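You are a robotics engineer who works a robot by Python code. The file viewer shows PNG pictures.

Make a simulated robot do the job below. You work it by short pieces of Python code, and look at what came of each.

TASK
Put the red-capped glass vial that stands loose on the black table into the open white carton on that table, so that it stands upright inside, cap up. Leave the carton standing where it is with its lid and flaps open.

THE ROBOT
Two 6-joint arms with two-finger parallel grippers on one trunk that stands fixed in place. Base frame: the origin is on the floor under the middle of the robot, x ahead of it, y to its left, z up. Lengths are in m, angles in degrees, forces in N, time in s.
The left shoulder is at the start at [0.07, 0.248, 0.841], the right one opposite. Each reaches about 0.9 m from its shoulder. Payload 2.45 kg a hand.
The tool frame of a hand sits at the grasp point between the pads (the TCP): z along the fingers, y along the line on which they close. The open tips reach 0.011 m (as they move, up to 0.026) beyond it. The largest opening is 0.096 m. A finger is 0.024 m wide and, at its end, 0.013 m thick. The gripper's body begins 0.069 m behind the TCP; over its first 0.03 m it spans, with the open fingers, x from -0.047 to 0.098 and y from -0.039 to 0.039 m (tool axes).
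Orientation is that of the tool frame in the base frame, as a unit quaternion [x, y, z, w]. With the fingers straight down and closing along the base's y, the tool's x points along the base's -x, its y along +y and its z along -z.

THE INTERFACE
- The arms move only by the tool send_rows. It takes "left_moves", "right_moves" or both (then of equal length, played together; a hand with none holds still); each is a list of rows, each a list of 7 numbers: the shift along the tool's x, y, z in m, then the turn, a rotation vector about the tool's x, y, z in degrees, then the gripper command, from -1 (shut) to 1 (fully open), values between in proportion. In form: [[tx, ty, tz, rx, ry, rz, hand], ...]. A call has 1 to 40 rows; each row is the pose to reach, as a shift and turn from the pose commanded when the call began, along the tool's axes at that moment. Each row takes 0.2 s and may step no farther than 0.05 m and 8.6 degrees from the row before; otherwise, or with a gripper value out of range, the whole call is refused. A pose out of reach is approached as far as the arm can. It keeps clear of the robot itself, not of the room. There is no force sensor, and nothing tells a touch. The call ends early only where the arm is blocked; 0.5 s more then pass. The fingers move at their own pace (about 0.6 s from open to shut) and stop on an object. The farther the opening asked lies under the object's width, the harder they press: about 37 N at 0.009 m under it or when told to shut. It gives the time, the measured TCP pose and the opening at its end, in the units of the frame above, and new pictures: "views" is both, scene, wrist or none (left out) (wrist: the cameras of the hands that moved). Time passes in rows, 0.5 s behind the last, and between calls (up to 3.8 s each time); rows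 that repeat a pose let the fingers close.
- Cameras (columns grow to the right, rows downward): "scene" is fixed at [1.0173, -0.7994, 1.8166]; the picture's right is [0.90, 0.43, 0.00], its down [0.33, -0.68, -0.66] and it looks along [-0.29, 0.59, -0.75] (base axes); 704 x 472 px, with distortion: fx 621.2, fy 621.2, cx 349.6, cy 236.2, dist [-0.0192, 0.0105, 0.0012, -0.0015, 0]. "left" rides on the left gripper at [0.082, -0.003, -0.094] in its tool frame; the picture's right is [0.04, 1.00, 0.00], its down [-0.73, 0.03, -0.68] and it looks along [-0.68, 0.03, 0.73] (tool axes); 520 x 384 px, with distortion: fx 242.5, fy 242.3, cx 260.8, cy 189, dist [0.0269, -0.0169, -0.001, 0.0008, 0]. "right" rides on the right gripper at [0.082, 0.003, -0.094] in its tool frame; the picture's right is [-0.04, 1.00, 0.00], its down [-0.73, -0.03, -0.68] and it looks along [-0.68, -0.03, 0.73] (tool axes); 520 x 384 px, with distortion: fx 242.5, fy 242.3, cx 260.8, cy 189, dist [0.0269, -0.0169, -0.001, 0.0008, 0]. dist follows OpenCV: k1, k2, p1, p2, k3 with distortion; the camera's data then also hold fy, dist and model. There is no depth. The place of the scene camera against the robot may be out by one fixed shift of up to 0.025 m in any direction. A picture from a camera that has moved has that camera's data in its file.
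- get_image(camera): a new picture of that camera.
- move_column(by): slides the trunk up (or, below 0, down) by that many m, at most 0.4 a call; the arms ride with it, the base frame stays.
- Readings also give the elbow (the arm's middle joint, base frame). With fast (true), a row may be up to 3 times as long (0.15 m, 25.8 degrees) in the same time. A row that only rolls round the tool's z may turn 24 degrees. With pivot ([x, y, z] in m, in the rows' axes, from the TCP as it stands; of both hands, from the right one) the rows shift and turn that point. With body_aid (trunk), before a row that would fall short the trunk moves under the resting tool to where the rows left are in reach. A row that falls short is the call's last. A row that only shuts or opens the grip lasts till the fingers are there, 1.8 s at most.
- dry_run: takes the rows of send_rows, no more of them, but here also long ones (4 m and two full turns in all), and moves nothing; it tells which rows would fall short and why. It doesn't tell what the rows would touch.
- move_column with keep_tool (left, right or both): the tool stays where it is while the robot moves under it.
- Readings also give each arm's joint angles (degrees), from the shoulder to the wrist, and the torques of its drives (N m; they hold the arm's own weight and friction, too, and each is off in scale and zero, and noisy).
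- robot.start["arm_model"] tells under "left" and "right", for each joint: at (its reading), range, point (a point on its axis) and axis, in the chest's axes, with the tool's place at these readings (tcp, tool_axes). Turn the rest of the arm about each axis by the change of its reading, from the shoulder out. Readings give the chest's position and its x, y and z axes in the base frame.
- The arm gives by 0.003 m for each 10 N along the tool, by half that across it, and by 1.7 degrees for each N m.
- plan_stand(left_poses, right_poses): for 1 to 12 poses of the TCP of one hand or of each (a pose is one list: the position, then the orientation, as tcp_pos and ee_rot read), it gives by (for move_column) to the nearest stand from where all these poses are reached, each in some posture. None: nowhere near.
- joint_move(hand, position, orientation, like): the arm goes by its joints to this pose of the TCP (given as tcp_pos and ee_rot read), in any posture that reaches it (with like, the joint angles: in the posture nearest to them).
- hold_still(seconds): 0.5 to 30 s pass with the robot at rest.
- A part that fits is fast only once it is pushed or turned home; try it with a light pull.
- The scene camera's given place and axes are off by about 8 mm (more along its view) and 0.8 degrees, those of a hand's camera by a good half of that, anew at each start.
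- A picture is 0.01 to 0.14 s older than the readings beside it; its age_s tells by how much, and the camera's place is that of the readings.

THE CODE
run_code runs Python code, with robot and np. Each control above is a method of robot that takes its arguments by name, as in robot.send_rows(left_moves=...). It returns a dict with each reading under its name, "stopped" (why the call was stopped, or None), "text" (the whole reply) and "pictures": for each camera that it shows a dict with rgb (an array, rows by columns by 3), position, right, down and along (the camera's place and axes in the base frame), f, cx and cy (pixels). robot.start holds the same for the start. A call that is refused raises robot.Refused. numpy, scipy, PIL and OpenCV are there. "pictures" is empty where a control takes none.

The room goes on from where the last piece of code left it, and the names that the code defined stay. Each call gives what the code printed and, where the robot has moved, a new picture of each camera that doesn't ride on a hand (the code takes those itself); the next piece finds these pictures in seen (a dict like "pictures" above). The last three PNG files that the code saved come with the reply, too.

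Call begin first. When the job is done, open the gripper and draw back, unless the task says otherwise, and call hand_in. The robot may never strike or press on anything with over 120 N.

Request:
begin()

```text
The code runs in /workdir/runs/start0.
time: 0.0
left_tcp_pos: [0.4105, 0.3981, 0.7257]
left_ee_rot: [-0.001, 1.0, 0.0, 0.0]
left_width: 0.0961
left_joint angles: [166.2, 41.0, 0.0, 124.1, -53.5, -52.4, 27.7]
left_joint torques: [11.74, -10.99, 0.68, -4.35, 0.0, -0.02, 0.07]
left_elbow: [0.167, 0.4997, 1.109]
right_tcp_pos: [0.6795, -0.2485, 0.7415]
right_ee_rot: [0.0, 1.0, -0.002, -0.001]
right_width: 0.0961
right_joint angles: [129.2, 0.0, 0.0, 64.2, 0.0, -64.8, 0.0]
right_joint torques: [23.85, 0.73, 2.31, -6.88, -0.29, -0.37, -0.2]
right_elbow: [0.3831, -0.2496, 1.0563]
trunk travel left (down, up): [-0.325, 0.515]
chest position: [0.0019, 0.0011, 0.84]
chest axes: [[1.0, 0.0, -0.0037], [0.0, 1.0, -0.001], [0.0037, 0.001, 1.0]]
at 0 s; pictures: scene
```

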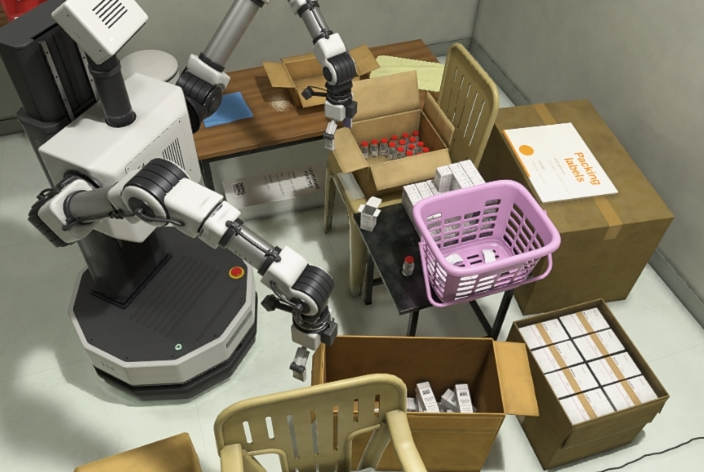

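```python
from PIL import Image
import cv2, json
print({k:(v if k not in('pictures',) else None) for k,v in robot.start.items()})
def save(p,name,crop=None,s=1):
    im=Image.fromarray(p['rgb'])
    if crop: im=im.crop(crop)
    im=im.resize((int(im.width*s),int(im.height*s)),Image.BICUBIC); im.save(name)
sc=robot.get_image(camera='scene')
print(sc.keys()); 
P=sc['pictures']['scene']; print({k:v for k,v in P.items() if k!='rgb'})
save(P,'a.png',(320,150,500,330),5)
l=robot.get_image(camera='left')['pictures']['left']; save(l,'l.png',s=2)
r=robot.get_image(camera='right')['pictures']['right']; save(r,'r.png',s=2)
print({k:v for k,v in l.items() if k!='rgb'})
```

```text
{'stopped': None, 'text': 'time: 0.0\nleft_tcp_pos: [0.4105, 0.3981, 0.7257]\nleft_ee_rot: [-0.001, 1.0, 0.0, 0.0]\nleft_width: 0.0961\nleft_joint angles: [166.2, 41.0, 0.0, 124.1, -53.5, -52.4, 27.7]\nleft_joint torques: [11.74, -10.99, 0.68, -4.35, 0.0, -0.02, 0.07]\nleft_elbow: [0.167, 0.4997, 1.109]\nright_tcp_pos: [0.6795, -0.2485, 0.7415]\nright_ee_rot: [0.0, 1.0, -0.002, -0.001]\nright_width: 0.0961\nright_joint angles: [129.2, 0.0, 0.0, 64.2, 0.0, -64.8, 0.0]\nright_joint torques: [23.85, 0.73, 2.31, -6.88, -0.29, -0.37, -0.2]\nright_elbow: [0.3831, -0.2496, 1.0563]\ntrunk travel left (down, up): [-0.325, 0.515]\nchest position: [0.0019, 0.0011, 0.84]\nchest axes: [[1.0, 0.0, -0.0037], [0.0, 1.0, -0.001], [0.0037, 0.001, 1.0]]', 'time': 0.0, 'left_tcp_pos': [0.4105, 0.3981, 0.7257], 'left_ee_rot': [-0.001, 1.0, 0.0, 0.0], 'left_width': 0.0961, 'left_joint angles': [166.2, 41.0, 0.0, 124.1, -53.5, -52.4, 27.7], 'left_joint torques': [11.74, -10.99, 0.68, -4.35, 0.0, -0.02, 0.07], 'left_elbow': [0.167, 0.4997, 1.109], 'right_tcp_pos': [0.6795, -0.2485, 0.7415], 'right_ee_rot': [0.0, 1.0, -0.002, -0.001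], 'right_width': 0.0961, 'right_joint angles': [129.2, 0.0, 0.0, 64.2, 0.0, -64.8, 0.0], 'right_joint torques': [23.85, 0.73, 2.31, -6.88, -0.29, -0.37, -0.2], 'right_elbow': [0.3831, -0.2496, 1.0563], 'trunk travel left (down, up)': [-0.325, 0.515], 'chest position': [0.0019, 0.0011, 0.84], 'chest axes': [[1.0, 0.0, -0.0037], [0.0, 1.0, -0.001], [0.0037, 0.001, 1.0]], 'pictures': None, 'arm_model': {'left': {'at': [166.24, 40.99, 0.0, 124.13, -53.47, -52.4, 27.66], 'range': [[-66.0, 170.0], [-23.0, 147.0], [0.0, 0.0], [2.0, 144.0], [-164.0, 164.0], [-115.0, 115.0], [-172.0, 172.0]], 'point': [[0.0669, 0.1751, 0.0007], [0.0669, 0.2474, 0.0007], [0.0868, 0.3212, 0.0836], [0.1634, 0.4936, 0.2695], [0.2552, 0.4738, 0.2239], [0.4045, 0.3961, 0.0957], [0.4048, 0.3961, 0.0407]], 'axis': [[0.0, -1.0, -0.001], [-0.9722, -0.0002, 0.2342], [0.0, 0.0, 0.0], [-0.1536, 0.7555, -0.6369], [-0.7056, 0.3674, 0.606], [-0.4644, -0.8856, -0.0038], [-0.0064, -0.001, 1.0]], 'slides': [False, False, False, False, False, False, False], 'tcp': [0.4058, 0.3963, -0.1109], 'tool_axes': [[-1.0, 0.0002, -0.0064], [0.0002, 1.0, 0.001], [0.0064, 0.001, -1.0]]}, 'right': {'at': [129.21, 0.01, 0.0, 64.21, -0.01, -64.84, 0.01], 'range': [[-66.0, 170.0], [-23.0, 147.0], [0.0, 0.0], [2.0, 144.0], [-164.0, 164.0], [-115.0, 115.0], [-172.0, 172.0]], 'point': [[0.0669, -0.1768, 0.0003], [0.0669, -0.2491, 0.0002], [0.154, -0.2492, 0.0718], [0.3769, -0.2493, 0.2149], [0.4803, -0.2493, 0.2013], [0.6724, -0.2492, 0.1125], [0.6727, -0.2492, 0.0576]], 'axis': [[0.0, -1.0, -0.001], [0.635, 0.0008, -0.7725], [0.0, 0.0, 0.0], [0.0001, 1.0, 0.0011], [0.9078, 0.0004, -0.4194], [0.0, -1.0, -0.0009], [0.0063, 0.0009, -1.0]], 'slides': [False, False, False, False, False, False, False], 'tcp': [0.6737, -0.2491, -0.094], 'tool_axes':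 [[-1.0, 0.0002, -0.0063], [0.0002, 1.0, 0.0009], [0.0063, 0.0009, -1.0]]}}}
dict_keys(['stopped', 'text', 'taken', 'pictures'])
{'position': array([ 1.0173, -0.7994,  1.8166]), 'right': array([0.901 , 0.4339, 0.    ]), 'down': array([ 0.3264, -0.6779, -0.6587]), 'along': array([-0.2858,  0.5935, -0.7524]), 'f': 621.2, 'cx': 349.6, 'cy': 236.2, 'fy': 621.2, 'dist': array([-0.0192,  0.0105,  0.0012, -0.0015,  0.    ]), 'model': 'radial', 'age_s': 0.064}
{'position': array([0.3285, 0.3939, 0.8196]), 'right': array([-3.810e-02,  9.993e-01, -5.000e-04]), 'down': array([0.734 , 0.0283, 0.6786]), 'along': array([ 0.6782,  0.0255, -0.7345]), 'f': 242.5, 'cx': 260.8, 'cy': 189.0, 'fy': 242.3, 'dist': array([ 0.0269, -0.0169, -0.001 ,  0.0008,  0.    ]), 'model': 'radial', 'age_s': 0.036}
at 0 s; pictures: a.png, l.png, r.png
```

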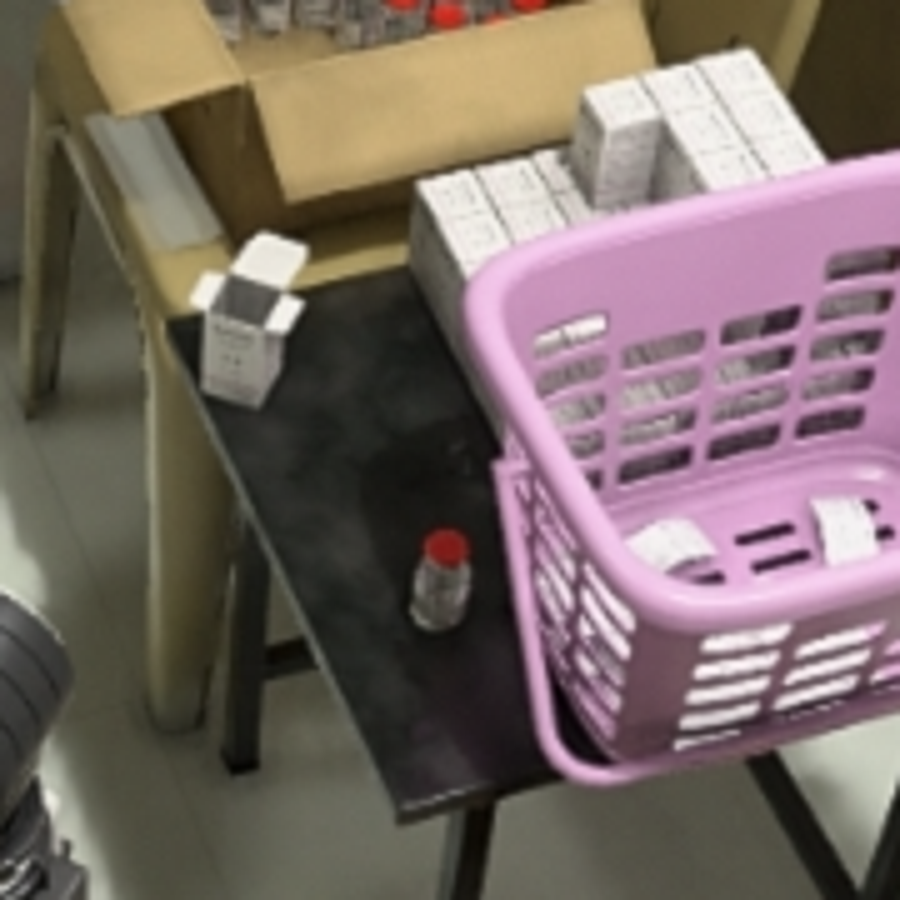

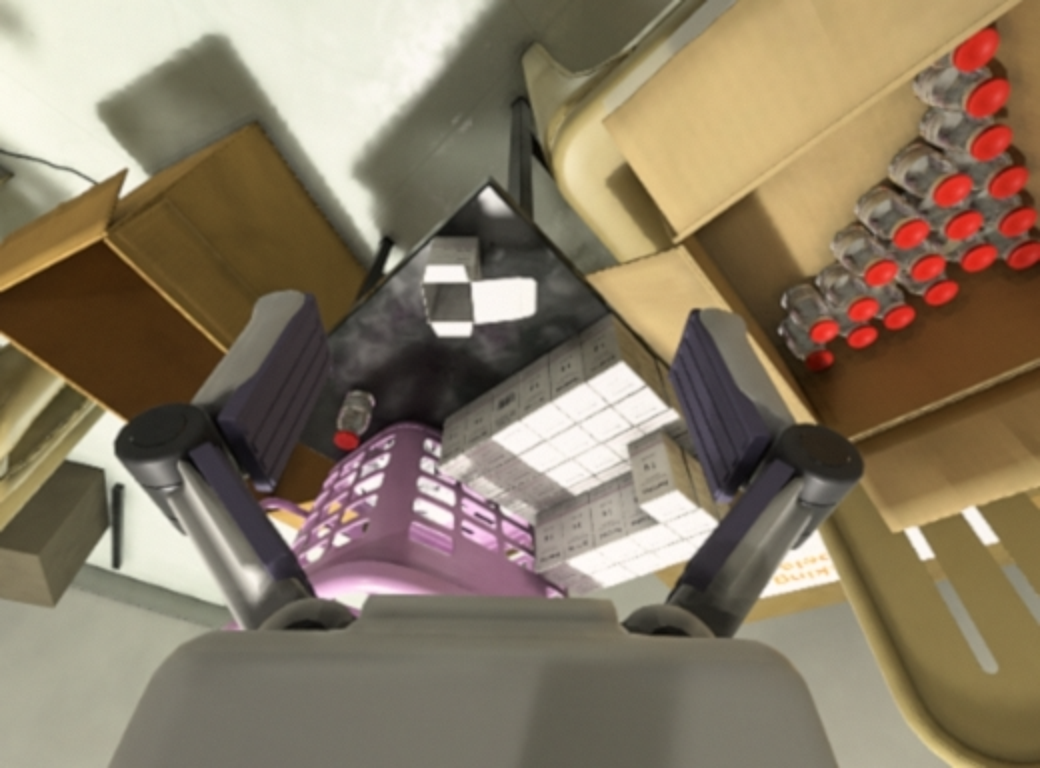

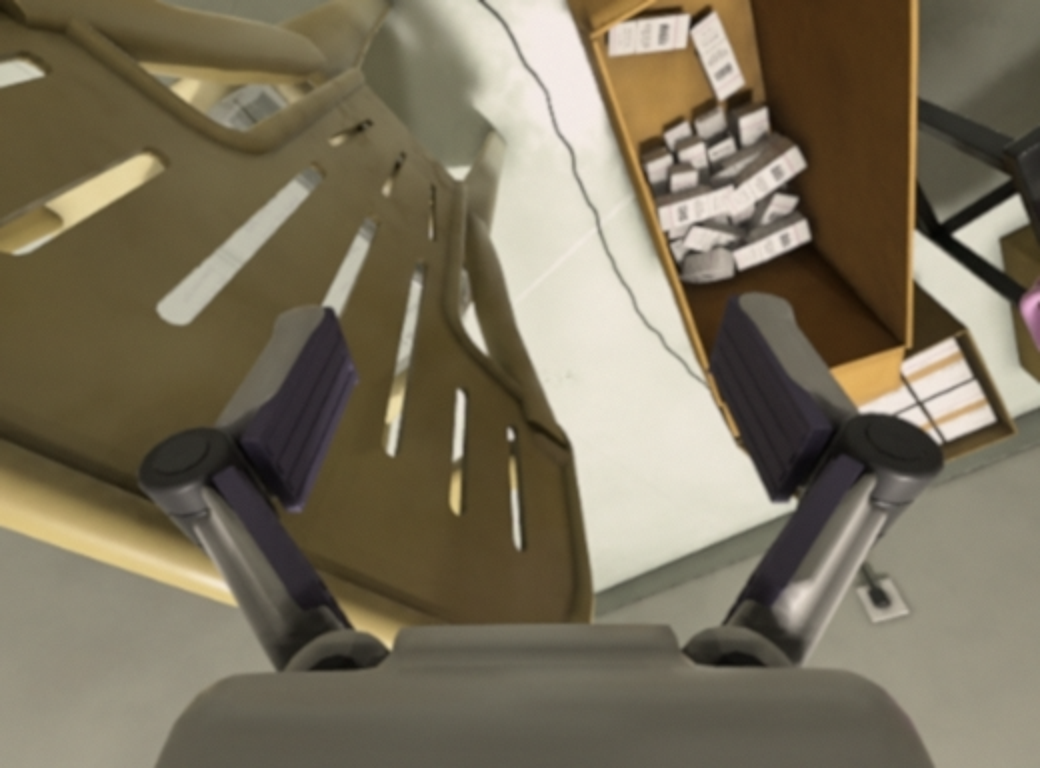

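```python
from scipy.spatial.transform import Rotation as Rot
def ray(p,u,v):
    K=np.array([[p['f'],0,p['cx']],[0,p.get('fy',p['f']),p['cy']],[0,0,1]])
    x,y=cv2.undistortPoints(np.array([[[u,v]]],float),K,np.array(p['dist'],float))[0,0]
    d=x*np.array(p['right'])+y*np.array(p['down'])+np.array(p['along'])
    return np.array(p['position']),d/np.linalg.norm(d)
def proj(p,X):
    X=np.atleast_2d(X)-np.array(p['position'])
    c=np.c_[X@p['right'],X@p['down'],X@p['along']]
    K=np.array([[p['f'],0,p['cx']],[0,p.get('fy',p['f']),p['cy']],[0,0,1]])
    return cv2.projectPoints(c,np.zeros(3),np.zeros(3),K,np.array(p['dist'],float))[0][:,0]
def tri(*rs):
    A=np.zeros((3,3));b=np.zeros(3)
    for o,d in rs:
        M=np.eye(3)-np.outer(d,d);A+=M;b+=M@o
    X=np.linalg.solve(A,b)
    return X,[float(np.linalg.norm(np.cross(X-o,d))) for o,d in rs]
def onz(r,z):
    o,d=r; return o+d*(z-o[2])/d[2]
np.set_printoptions(precision=4,suppress=True)
S=lambda u,v: ray(P,320+u/5-.5,150+v/5-.5)
L=lambda u,v: ray(l,u/2-.5,v/2-.5)
print('cap',tri(S(447,547),L(347,439)))
print('vial bottom',tri(S(438,612),L(359,402)))
print('table corner',tri(S(166,320),L(489,179)))
print('carton mouth',tri(S(245,300),L(448,302)))
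print('lid',tri(S(270,260),L(505,298)))
print('stack corner',tri(S(415,183),L(622,361)))
save(l,'l.png',(150,70,330,240),5)
```

```text
cap (array([0.7019, 0.2328, 0.5067]), [0.0028664141516915086, 0.0028664141516916595])
vial bottom (array([0.7029, 0.2303, 0.4535]), [0.004088595801702005, 0.004088595801702048])
table corner (array([0.4667, 0.3718, 0.4445]), [0.002792674043622817, 0.0027926740436229644])
carton mouth (array([0.5299, 0.3445, 0.5171]), [0.0028376716729342777, 0.0028376716729343406])
lid (array([0.5278, 0.3859, 0.5118]), [0.003455753560672431, 0.0034557535606723933])
stack corner (array([0.5808, 0.4809, 0.5165]), [0.004903402970861823, 0.004903402970861581])
at 0 s; pictures: l.png
```

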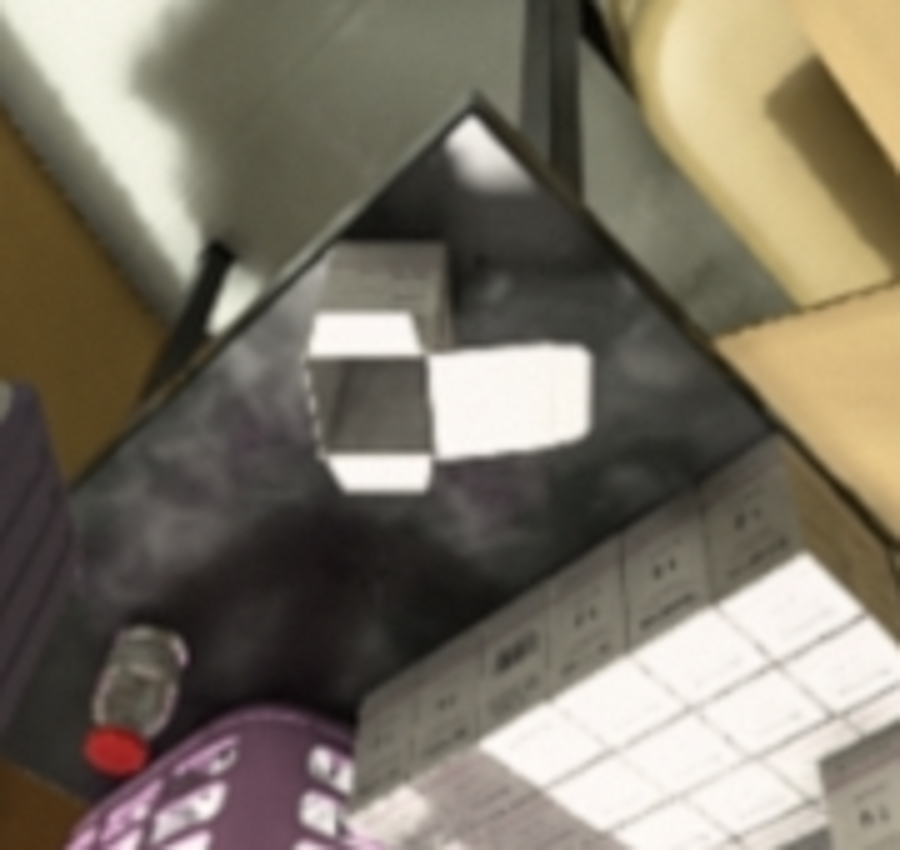

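```python
state=dict(robot.start)
cmd={h:(np.array(state[h+'_tcp_pos']),Rot.from_quat(state[h+'_ee_rot'])) for h in('left','right')}
grip={'left':1.0,'right':1.0}
RD=Rot.from_quat([0,1,0,0])
def mkrows(h,p,R,g=None,step=0.03,astep=6,hold=0):
    p0,R0=cmd[h]; g=grip[h] if g is None else g
    d=R0.inv().apply(np.array(p)-p0); rv=(R0.inv()*R).as_rotvec(degrees=True)
    n=max(1,int(np.ceil(max(np.linalg.norm(d)/step,np.linalg.norm(rv)/astep))))
    rows=[[*(d*i/n),*(rv*i/n),g] for i in range(1,n+1)]
    rows+= [rows[-1]]*hold
    return [[float(x) for x in r] for r in rows]
def go(h,p,R=None,g=None,step=0.03,astep=6,hold=1,views='none'):
    global state
    R=cmd[h][1] if R is None else R
    rows=mkrows(h,p,R,g,step,astep,hold)
    r=robot.send_rows(**{h+'_moves':rows},views=views)
    state=r
    if g is not None: grip[h]=g
    pm=np.array(r[h+'_tcp_pos']);Rm=Rot.from_quat(r[h+'_ee_rot'])
    if r['stopped']:
        print('STOPPED',r['stopped']); cmd[h]=(pm,Rm)
    else: cmd[h]=(np.array(p,float),R)
    print(h,'at',pm,'err',pm-np.array(p),'rot err',(Rm*R.inv()).as_rotvec(degrees=True).round(2),'w',r[h+'_width'],'t',r['time'])
    return r
def pic(c): return robot.get_image(camera=c)['pictures'][c]
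V={'l0':l}
go('left',[0.47,0.25,0.73],RD,hold=2); V['l1']=pic('left'); save(V['l1'],'a.png',s=2)
go('left',[0.56,0.20,0.73],RD,hold=2); V['l2']=pic('left'); save(V['l2'],'b.png',s=2)
print(state['text'])
```

```text
left at [0.4695 0.2489 0.7312] err [-0.0005 -0.0011  0.0012] rot err [0.   0.   0.11] w 0.0961 t 2.5
left at [0.5587 0.199  0.7318] err [-0.0013 -0.001   0.0018] rot err [0.11 0.11 0.11] w 0.0961 t 3.9
time: 3.9
left_tcp_pos: [0.5587, 0.199, 0.7318]
left_ee_rot: [-0.001, 1.0, 0.001, -0.001]
left_width: 0.0961
left_joint angles: [145.5, -7.9, 0.0, 98.4, 8.8, -47.2, -1.6]
left_joint torques: [19.81, 2.08, 0.81, -6.25, 0.13, 0.05, 0.03]
left_elbow: [0.307, 0.1974, 1.1296]
right_tcp_pos: [0.6793, -0.2483, 0.7417]
right_ee_rot: [0.0, 1.0, -0.002, -0.001]
right_width: 0.0961
right_joint angles: [129.4, 0.0, 0.0, 64.4, -0.1, -64.8, 0.1]
right_joint torques: [23.16, 1.58, 2.36, -6.98, -0.21, -0.46, -0.17]
right_elbow: [0.3799, -0.2506, 1.0541]
left joints allow a turn about the tool's z of: [170.0, -170.0]
trunk travel left (down, up): [-0.325, 0.515]
chest position: [0.004, -0.0001, 0.8401]
chest axes: [[1.0, 0.0, -0.0042], [0.0, 1.0, 0.0001], [0.0042, -0.0001, 1.0]]
at 4 s; pictures: scene, a.png, b.png
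```

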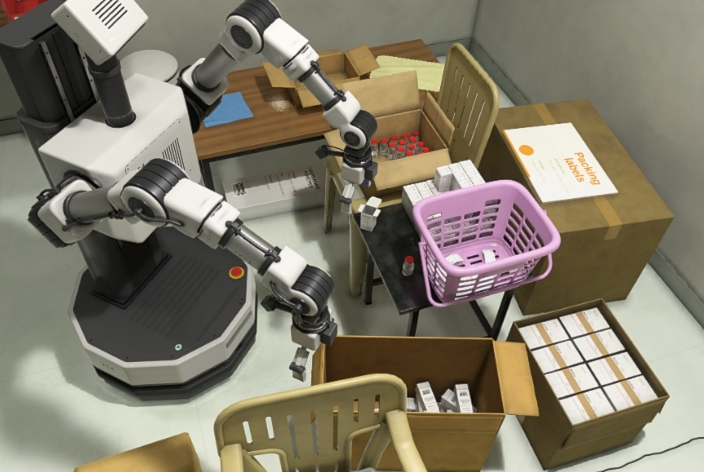

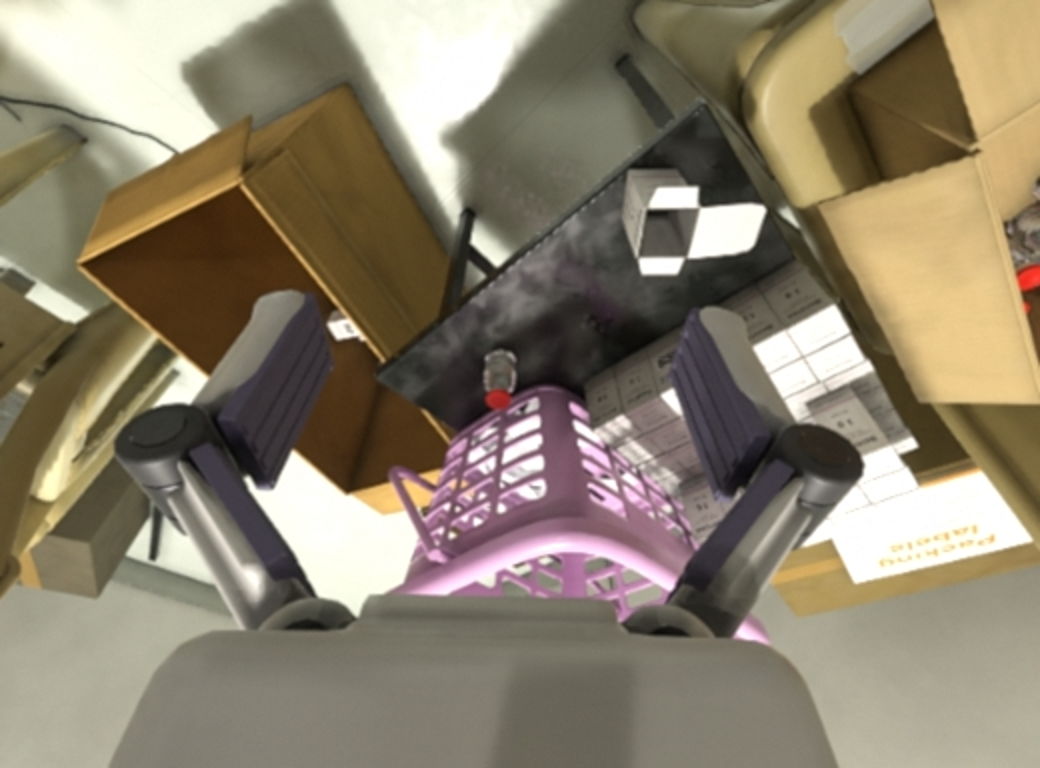

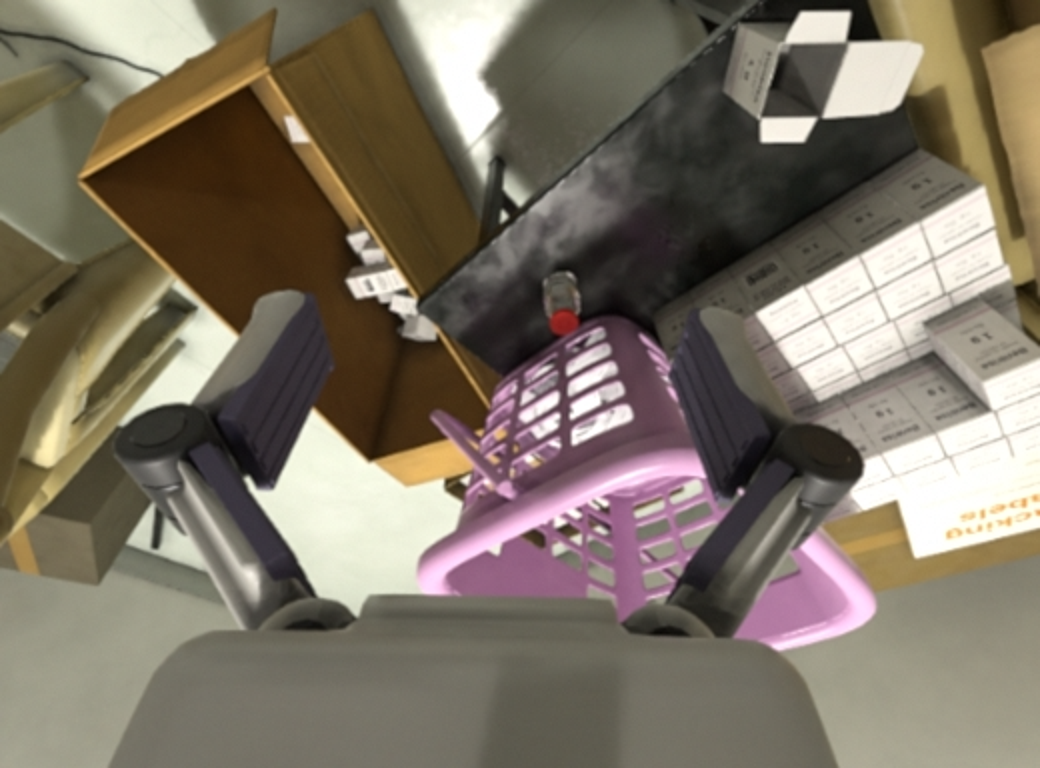

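```python
W=lambda k,u,v,s=2,o=(0,0): ray(V[k],o[0]+u/s-.5,o[1]+v/s-.5)
print('cap',tri(W('l0',347,439),W('l1',498,399),W('l2',564,322)))
print('handle pivot',tri(W('l1',437,556),W('l2',507,488)),tri(W('l1',437,556),W('l2',507,488),S(510,468)))
print('handle low',tri(W('l1',395,468),W('l2',437,412)))
print('table corner2',tri(W('l1',376,374),W('l2',417,301)),tri(W('l1',376,374),W('l2',417,301),S(398,812)))
print('table corner1',tri(W('l0',489,179),W('l1',703,101)))
for n,a,b,c in [('m1',(423,283),(648,209),(785,42)),('m2',(471,282),(698,208),(848,42)),('m3',(474,322),(686,257),(820,118)),('m4',(430,322),(638,258),(759,117))]:
    print(n,tri(W('l0',*a),W('l1',*b),W('l2',*c)))
for z in (0.62,0.64,0.66,0.68):
    print(z,'scene rim',[onz(S(*uv),z)[:2] for uv in [(465,310),(510,430),(600,590)]])
    print('  l2 rim',[onz(W('l2',*uv),z)[:2] for uv in [(690,450),(620,460),(520,498),(425,555)]])
    print('  l1 rim',[onz(W('l1',*uv),z)[:2] for uv in [(600,525),(550,518),(500,533),(420,575)]])
```

```text
cap (array([0.7026, 0.2359, 0.5101]), [0.0011238535403363065, 0.0006176710493315728, 0.0008133287968142501])
handle pivot (array([0.7321, 0.1954, 0.6485]), [0.00040988578028388874, 0.0004098857802837088]) (array([0.743 , 0.1925, 0.64  ]), [0.0032539808105145483, 0.002685390738891714, 0.0053226551540278425])
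handle low (array([0.8079, 0.1278, 0.5133]), [0.00022070229032750144, 0.00022070229032756099])
table corner2 (array([0.7189, 0.1113, 0.4642]), [7.092630630519295e-05, 7.092630630508411e-05]) (array([0.7326, 0.104 , 0.4442]), [0.0035343773547858327, 0.0025968046707323398, 0.004543562765328285])
table corner1 (array([0.4693, 0.3738, 0.4454]), [0.0006616331410295193, 0.000661633141029387])
m1 (array([0.5146, 0.3309, 0.5221]), [0.0008093289008525821, 0.0005113518499879708, 0.0003677294963581768])
m2 (array([0.5139, 0.3643, 0.5196]), [0.0005885849742745737, 0.0004167235404045964, 0.0004540514239408371])
m3 (array([0.549 , 0.3657, 0.5196]), [0.0009580207939678867, 7.753572101112855e-05, 0.0009609068595396959])
m4 (array([0.5504, 0.3321, 0.5193]), [0.0007940745620233646, 0.0008395535886883807, 0.00024981062618416])
0.62 scene rim [array([0.6754, 0.2955]), array([0.7279, 0.2267]), array([0.8058, 0.1483])]
  l2 rim [array([0.7246, 0.3152]), array([0.7371, 0.271 ]), array([0.785, 0.205]), array([0.8737, 0.1266])]
  l1 rim [array([0.7319, 0.3213]), array([0.7235, 0.2808]), array([0.7478, 0.2418]), array([0.8246, 0.1691])]
0.64 scene rim [array([0.6811, 0.2772]), array([0.7327, 0.2095]), array([0.8094, 0.1325])]
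  l2 rim [array([0.7005, 0.3035]), array([0.7117, 0.2636]), array([0.755, 0.204]), array([0.835 , 0.1332])]
  l1 rim [array([0.6984, 0.3141]), array([0.6908, 0.2775]), array([0.7128, 0.2423]), array([0.7821, 0.1766])]
0.66 scene rim [array([0.6868, 0.2589]), array([0.7375, 0.1924]), array([0.8129, 0.1166])]
  l2 rim [array([0.6763, 0.2918]), array([0.6864, 0.2562]), array([0.725 , 0.2031]), array([0.7964, 0.1399])]
  l1 rim [array([0.665 , 0.3069]), array([0.6582, 0.2742]), array([0.6777, 0.2428]), array([0.7397, 0.1841])]
0.68 scene rim [array([0.6925, 0.2406]), array([0.7424, 0.1752]), array([0.8164, 0.1008])]
  l2 rim [array([0.6522, 0.2801]), array([0.6611, 0.2488]), array([0.6949, 0.2021]), array([0.7577, 0.1466])]
  l1 rim [array([0.6315, 0.2996]), array([0.6255, 0.2709]), array([0.6427, 0.2432]), array([0.6972, 0.1917])]
at 4 s; pictures: none, as the robot has not moved
```

```python
print('flap corner',tri(W('l0',587,274),W('l1',820,206),W('l2',982,48)))
print('flap corner scene',tri(W('l1',820,206),S(286,201)))
print('box corner',tri(W('l0',682,242),W('l1',975,153),S(243,80)))
print('other flap corner',tri(W('l0',603,121),S(118,115)))
print('stack bottom corner',tri(W('l0',612,314),W('l1',795,260),W('l2',918,147)))
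print('stack bottom corner2',tri(W('l0',444,417),W('l1',585,383),W('l2',655,312)))
save(V['l2'],'a.png',(240,115,330,195),10)
save(V['l1'],'b.png',(210,155,300,235),10)
```

```text
flap corner (array([0.5149, 0.4493, 0.5039]), [0.0020086391031911375, 0.002151048162967272, 0.0005203123527203901])
flap corner scene (array([0.5128, 0.4437, 0.5064]), [0.00542330269178412, 0.005423302691783973])
box corner (array([0.4636, 0.4916, 0.5461]), [0.0037167391413624453, 0.004239373493180123, 0.007033173591862968])
other flap corner (array([0.4017, 0.4384, 0.5315]), [0.0022374901339853688, 0.002237490133985295])
stack bottom corner (array([0.5836, 0.4848, 0.4513]), [0.0008248558124690694, 0.0009707598525634267, 0.0015333830808535618])
stack bottom corner2 (array([0.7244, 0.3234, 0.4596]), [0.0026858378654199154, 0.001775112397557961, 0.001100359602334706])
at 4 s; pictures: a.png, b.png
```

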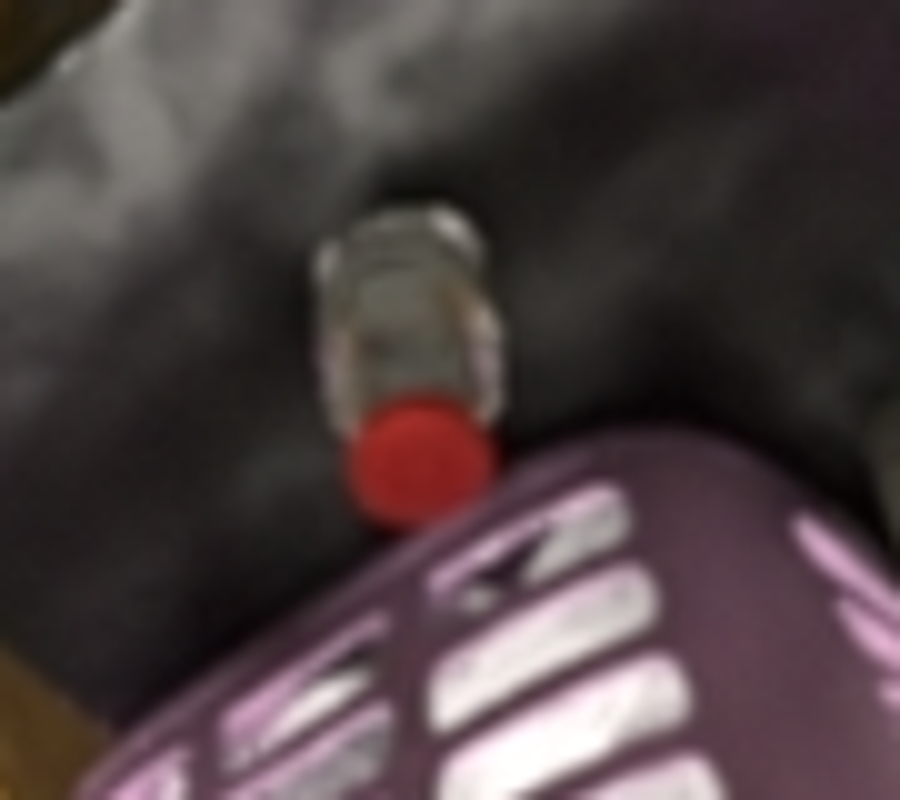

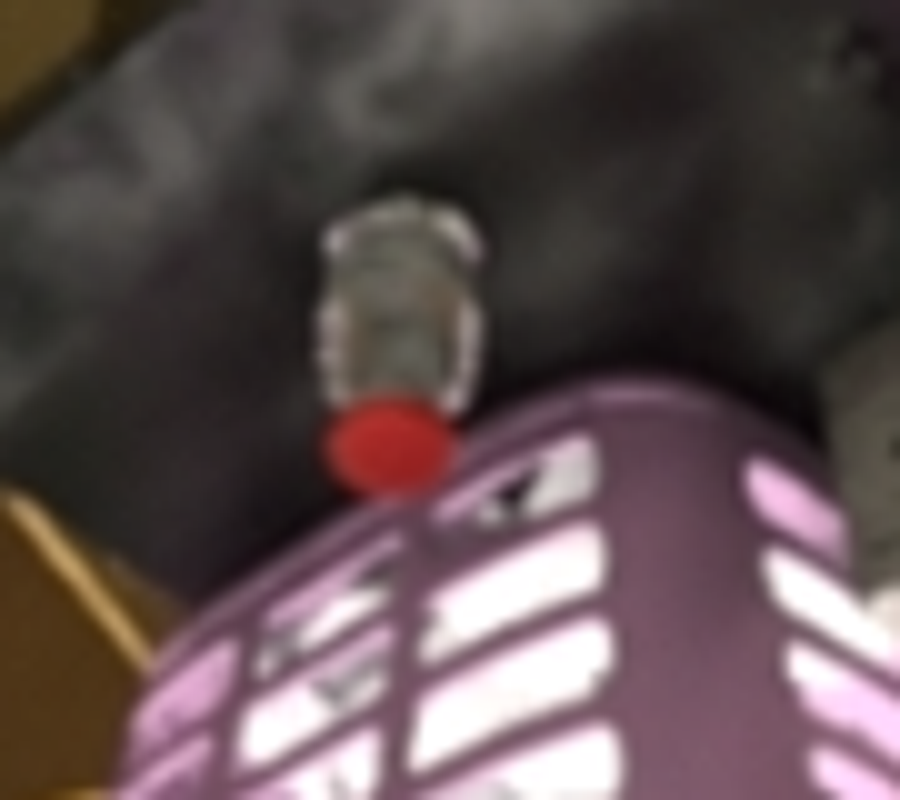

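```python
def RZ(a): return Rot.from_euler('z',a,degrees=True)
def ori(yaw,tilt=0):
    # tilt>0: fingers point forward (along yaw heading) and down
    return RZ(yaw)*Rot.from_euler('y',-tilt,degrees=True)*RD
T={}
def snap(k):
    r=robot.get_image(camera='left'); V[k]=r['pictures']['left']
    T[k]=(np.array(state['left_tcp_pos']),Rot.from_quat(state['left_ee_rot']))
    return V[k]
go('left',[0.50,0.33,0.70],ori(0))
go('left',[0.515,0.347,0.58],ori(0),hold=3); snap('c0'); save(V['c0'],'a.png',s=2)
go('left',[0.52,0.335,0.58],ori(45),hold=3); snap('c1'); save(V['c1'],'b.png',s=2)
go('left',[0.53,0.33,0.58],ori(90),hold=3); snap('c2'); save(V['c2'],'c.png',s=2)
print(state['text'])
```

```text
left at [0.4991 0.3285 0.7011] err [-0.0009 -0.0015  0.0011] rot err [-0.11  0.    0.11] w 0.0961 t 5.5
left at [0.5136 0.3465 0.5804] err [-0.0014 -0.0005  0.0004] rot err [0.   0.   0.11] w 0.0961 t 7.3
left at [0.5191 0.3343 0.5808] err [-0.0009 -0.0007  0.0008] rot err [ 0.02  0.26 -0.18] w 0.0961 t 9.5
left at [0.5298 0.3299 0.5798] err [-0.0002 -0.0001 -0.0002] rot err [-0.08  0.41 -0.16] w 0.0961 t 11.8
time: 11.8
left_tcp_pos: [0.5298, 0.3299, 0.5798]
left_ee_rot: [-0.706, 0.708, 0.002, -0.003]
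left_width: 0.0961
left_joint angles: [131.1, 14.5, 0.0, 105.7, -22.1, -26.2, 98.9]
left_joint torques: [21.18, -3.21, 0.53, -3.96, -0.05, 0.05, 0.0]
left_elbow: [0.3652, 0.3419, 1.0567]
right_tcp_pos: [0.6796, -0.2478, 0.7415]
right_ee_rot: [0.0, 1.0, -0.002, -0.001]
right_width: 0.0961
right_joint angles: [129.4, 0.0, 0.0, 64.4, -0.1, -64.8, 0.1]
right_joint torques: [23.76, 1.21, 2.49, -6.94, -0.27, -0.37, -0.18]
right_elbow: [0.3799, -0.2506, 1.0541]
left joints allow a turn about the tool's z of: [270.0, -70.0]
trunk travel left (down, up): [-0.325, 0.515]
chest position: [0.0043, 0.0004, 0.8401]
chest axes: [[1.0, 0.0, -0.0045], [0.0, 1.0, -0.0005], [0.0045, 0.0005, 1.0]]
at 12 s; pictures: scene, a.png, b.png, c.png
```

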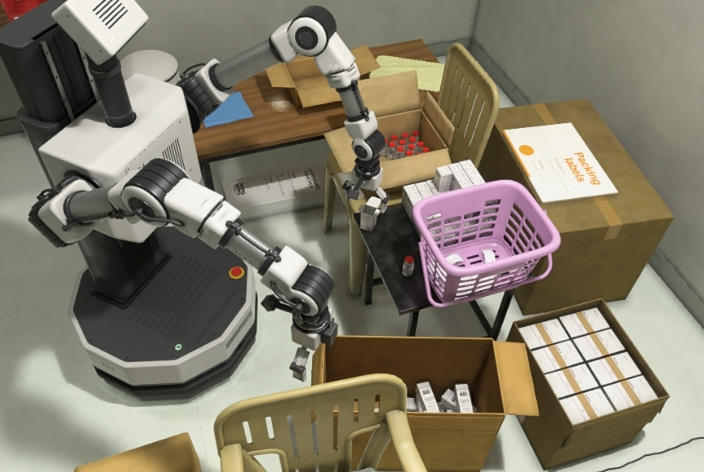

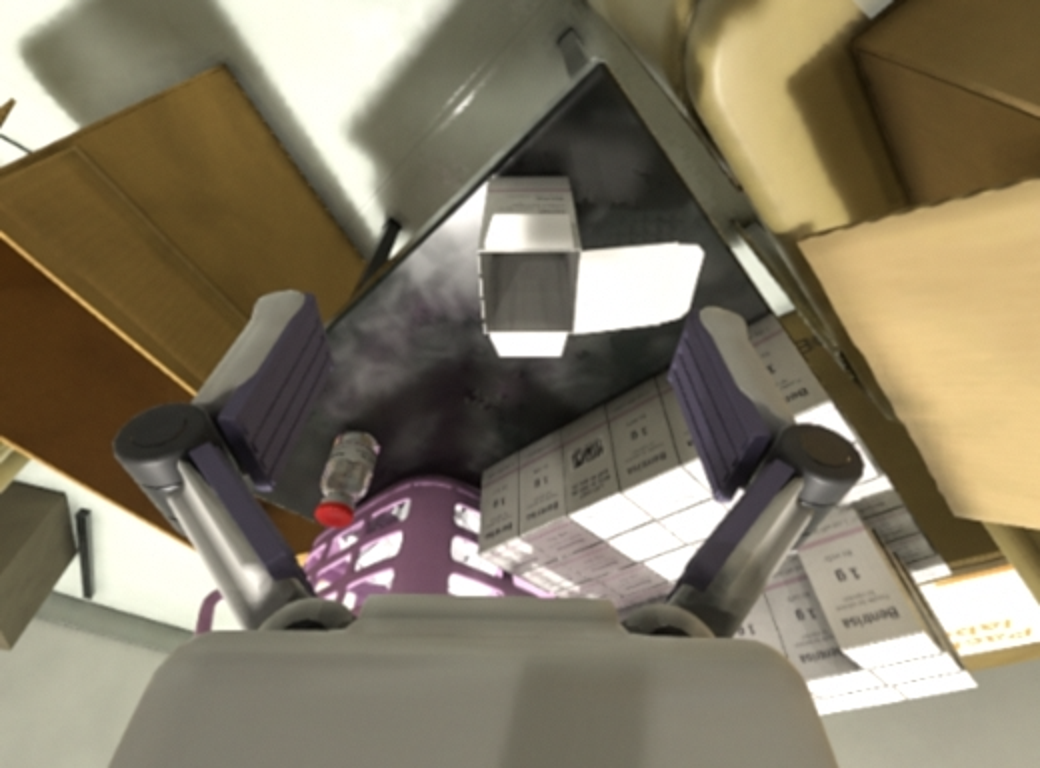

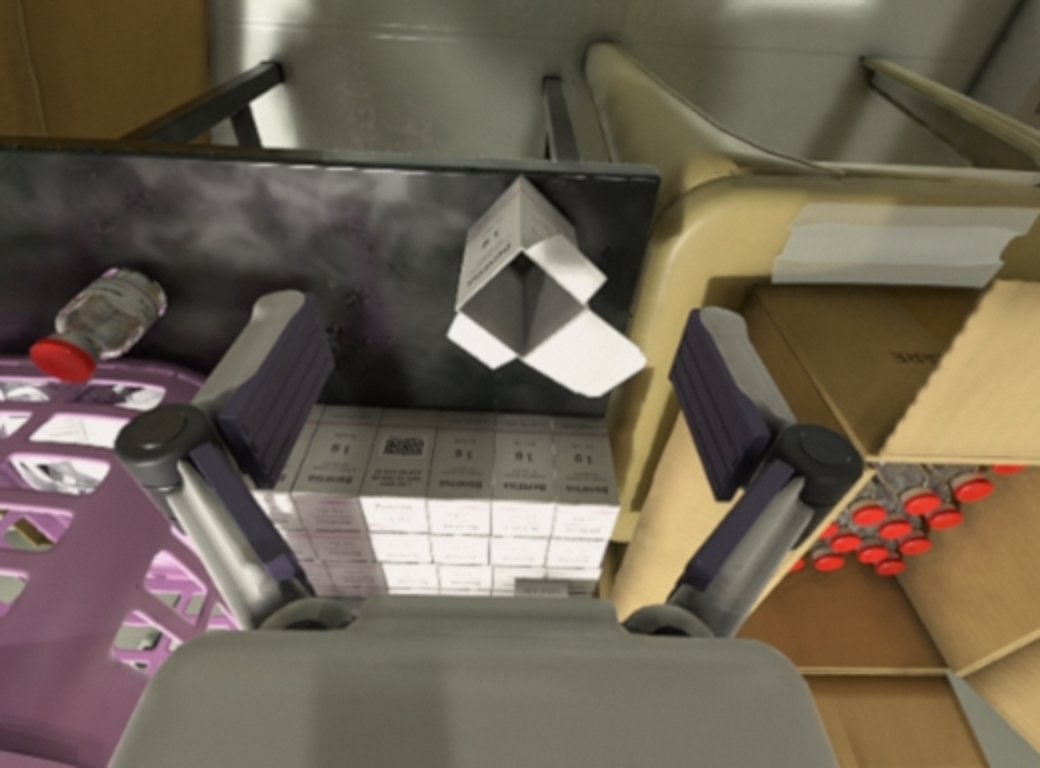

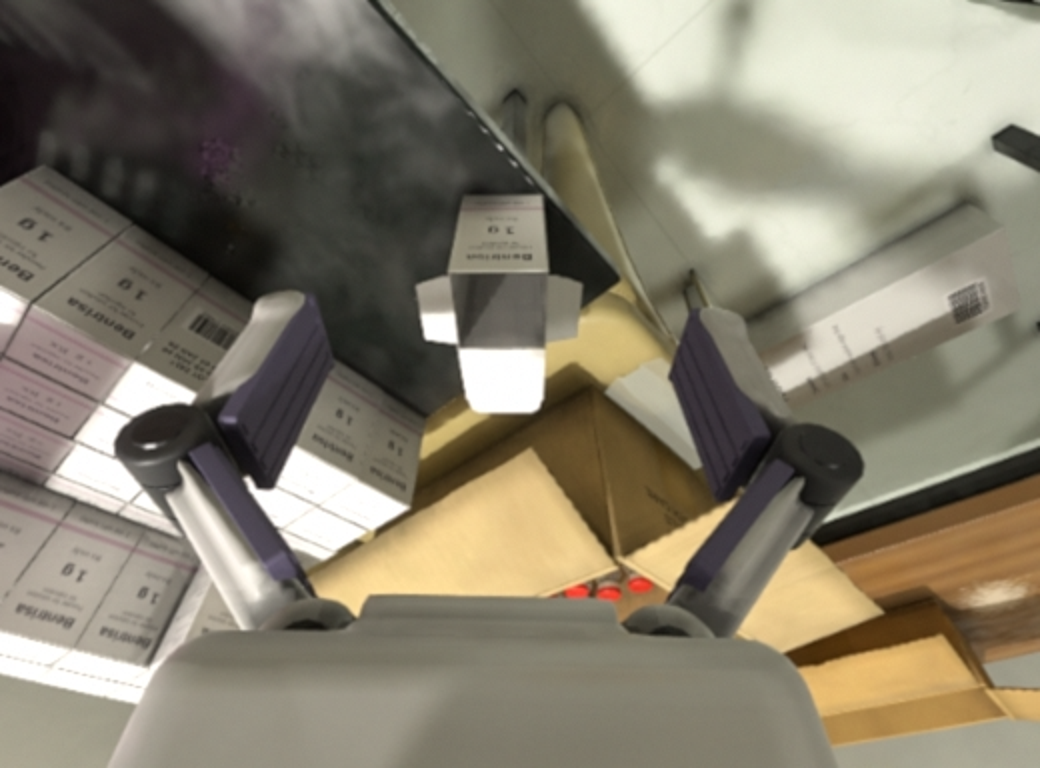

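```python
go('left',[0.52,0.345,0.60],ori(20))
go('left',[0.52,0.355,0.59],ori(-45),hold=3); snap('c3')
go('left',[0.53,0.355,0.59],ori(-90),hold=3); snap('c4')
go('left',[0.53,0.345,0.60],ori(0),hold=1)
def sheet(keys,name,o=(200,80),w=(160,130),s=6):
    ims=[Image.fromarray(V[k]['rgb']).crop((o[0],o[1],o[0]+w[0],o[1]+w[1])).resize((w[0]*s,w[1]*s),Image.BICUBIC) for k in keys]
    out=Image.new('RGB',(w[0]*s*len(ims),w[1]*s))
    for i,im in enumerate(ims): out.paste(im,(i*w[0]*s,0))
    out.save(name)
sheet(['c0'],'a.png');sheet(['c1'],'b.png');sheet(['c2'],'c.png')
```

```text
left at [0.5201 0.3441 0.5998] err [ 0.0001 -0.0009 -0.0002] rot err [ 0.13 -0.09 -0.08] w 0.0961 t 14.9
left at [0.52   0.3539 0.5909] err [ 0.     -0.0011  0.0009] rot err [-0.02  0.26 -0.18] w 0.0961 t 17.7
left at [0.5306 0.3552 0.5898] err [ 0.0006  0.0002 -0.0002] rot err [-0.    0.16 -0.08] w 0.0961 t 20.0
left at [0.5302 0.3435 0.6004] err [ 0.0002 -0.0015  0.0004] rot err [-0.11  0.11  0.  ] w 0.0961 t 23.5
at 23 s; pictures: scene, a.png, b.png, c.png
```

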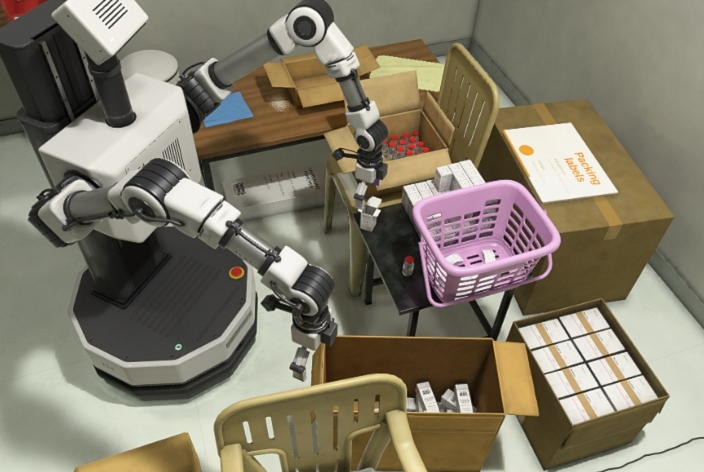

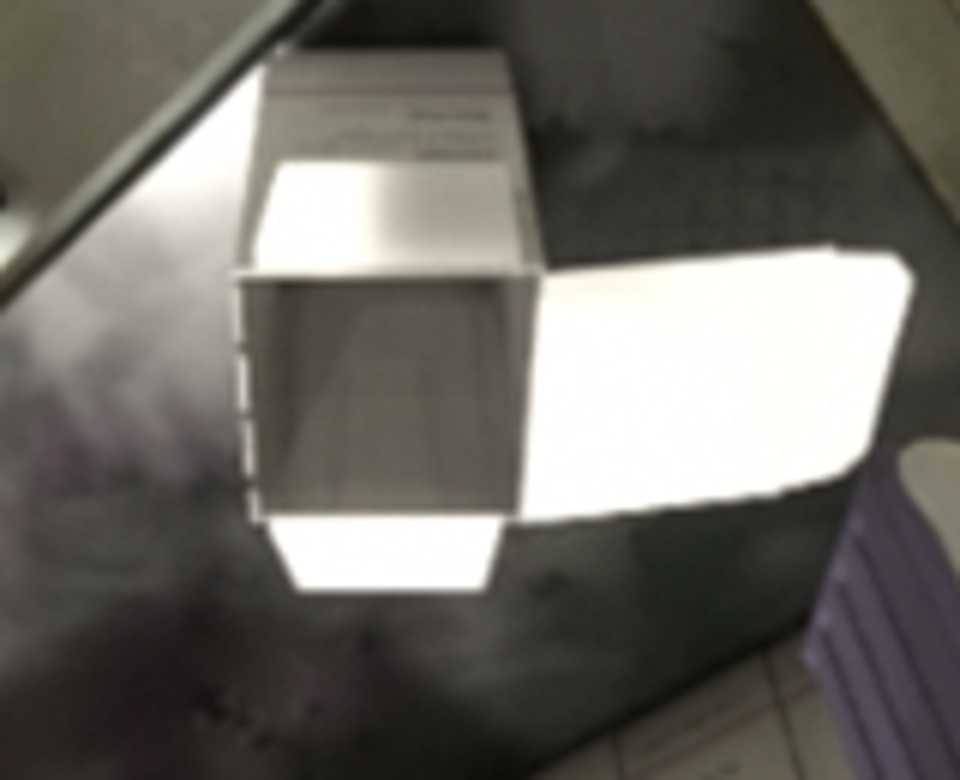

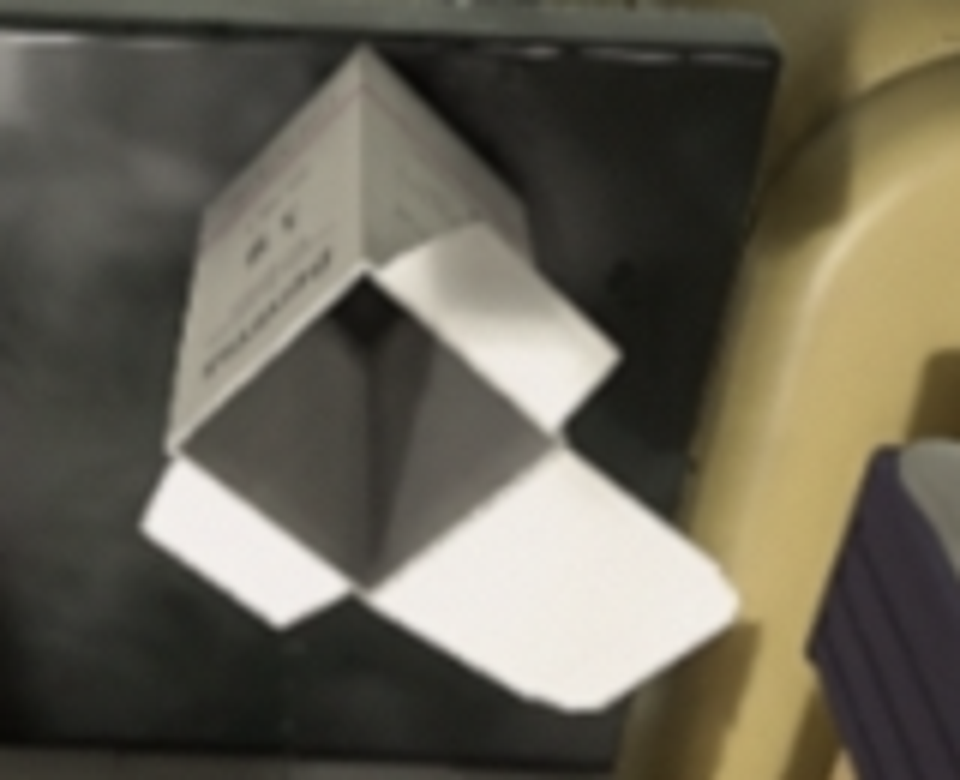

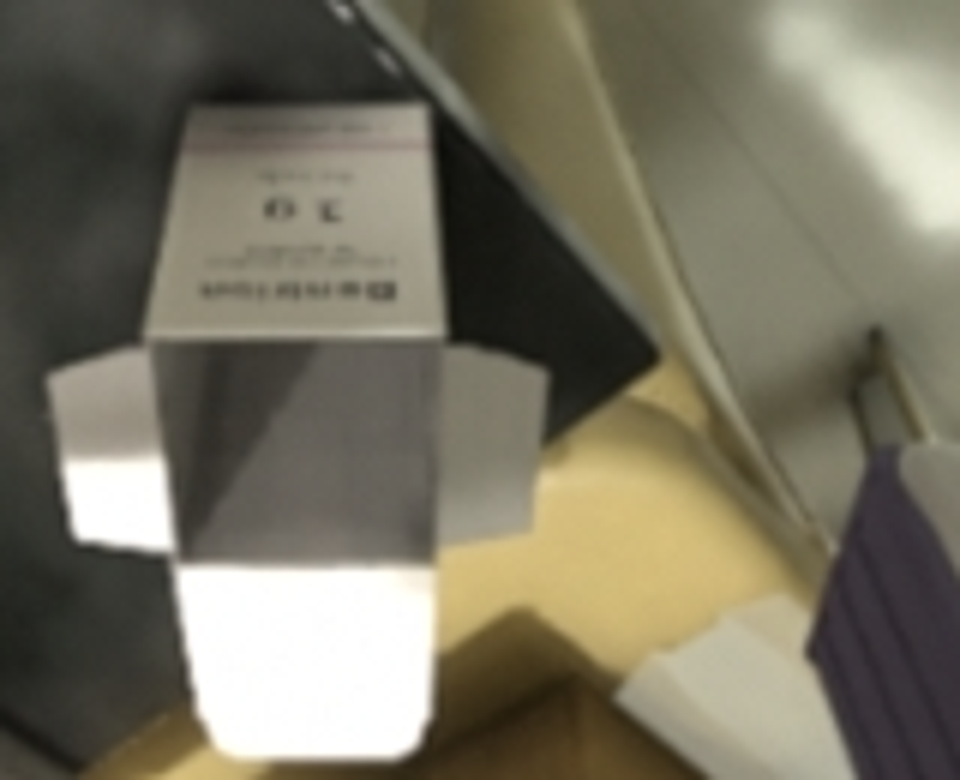

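```python
sheet(['c3'],'a.png',o=(170,70));sheet(['c4'],'b.png',o=(170,70))
```

```text
at 23 s; pictures: a.png, b.png
```

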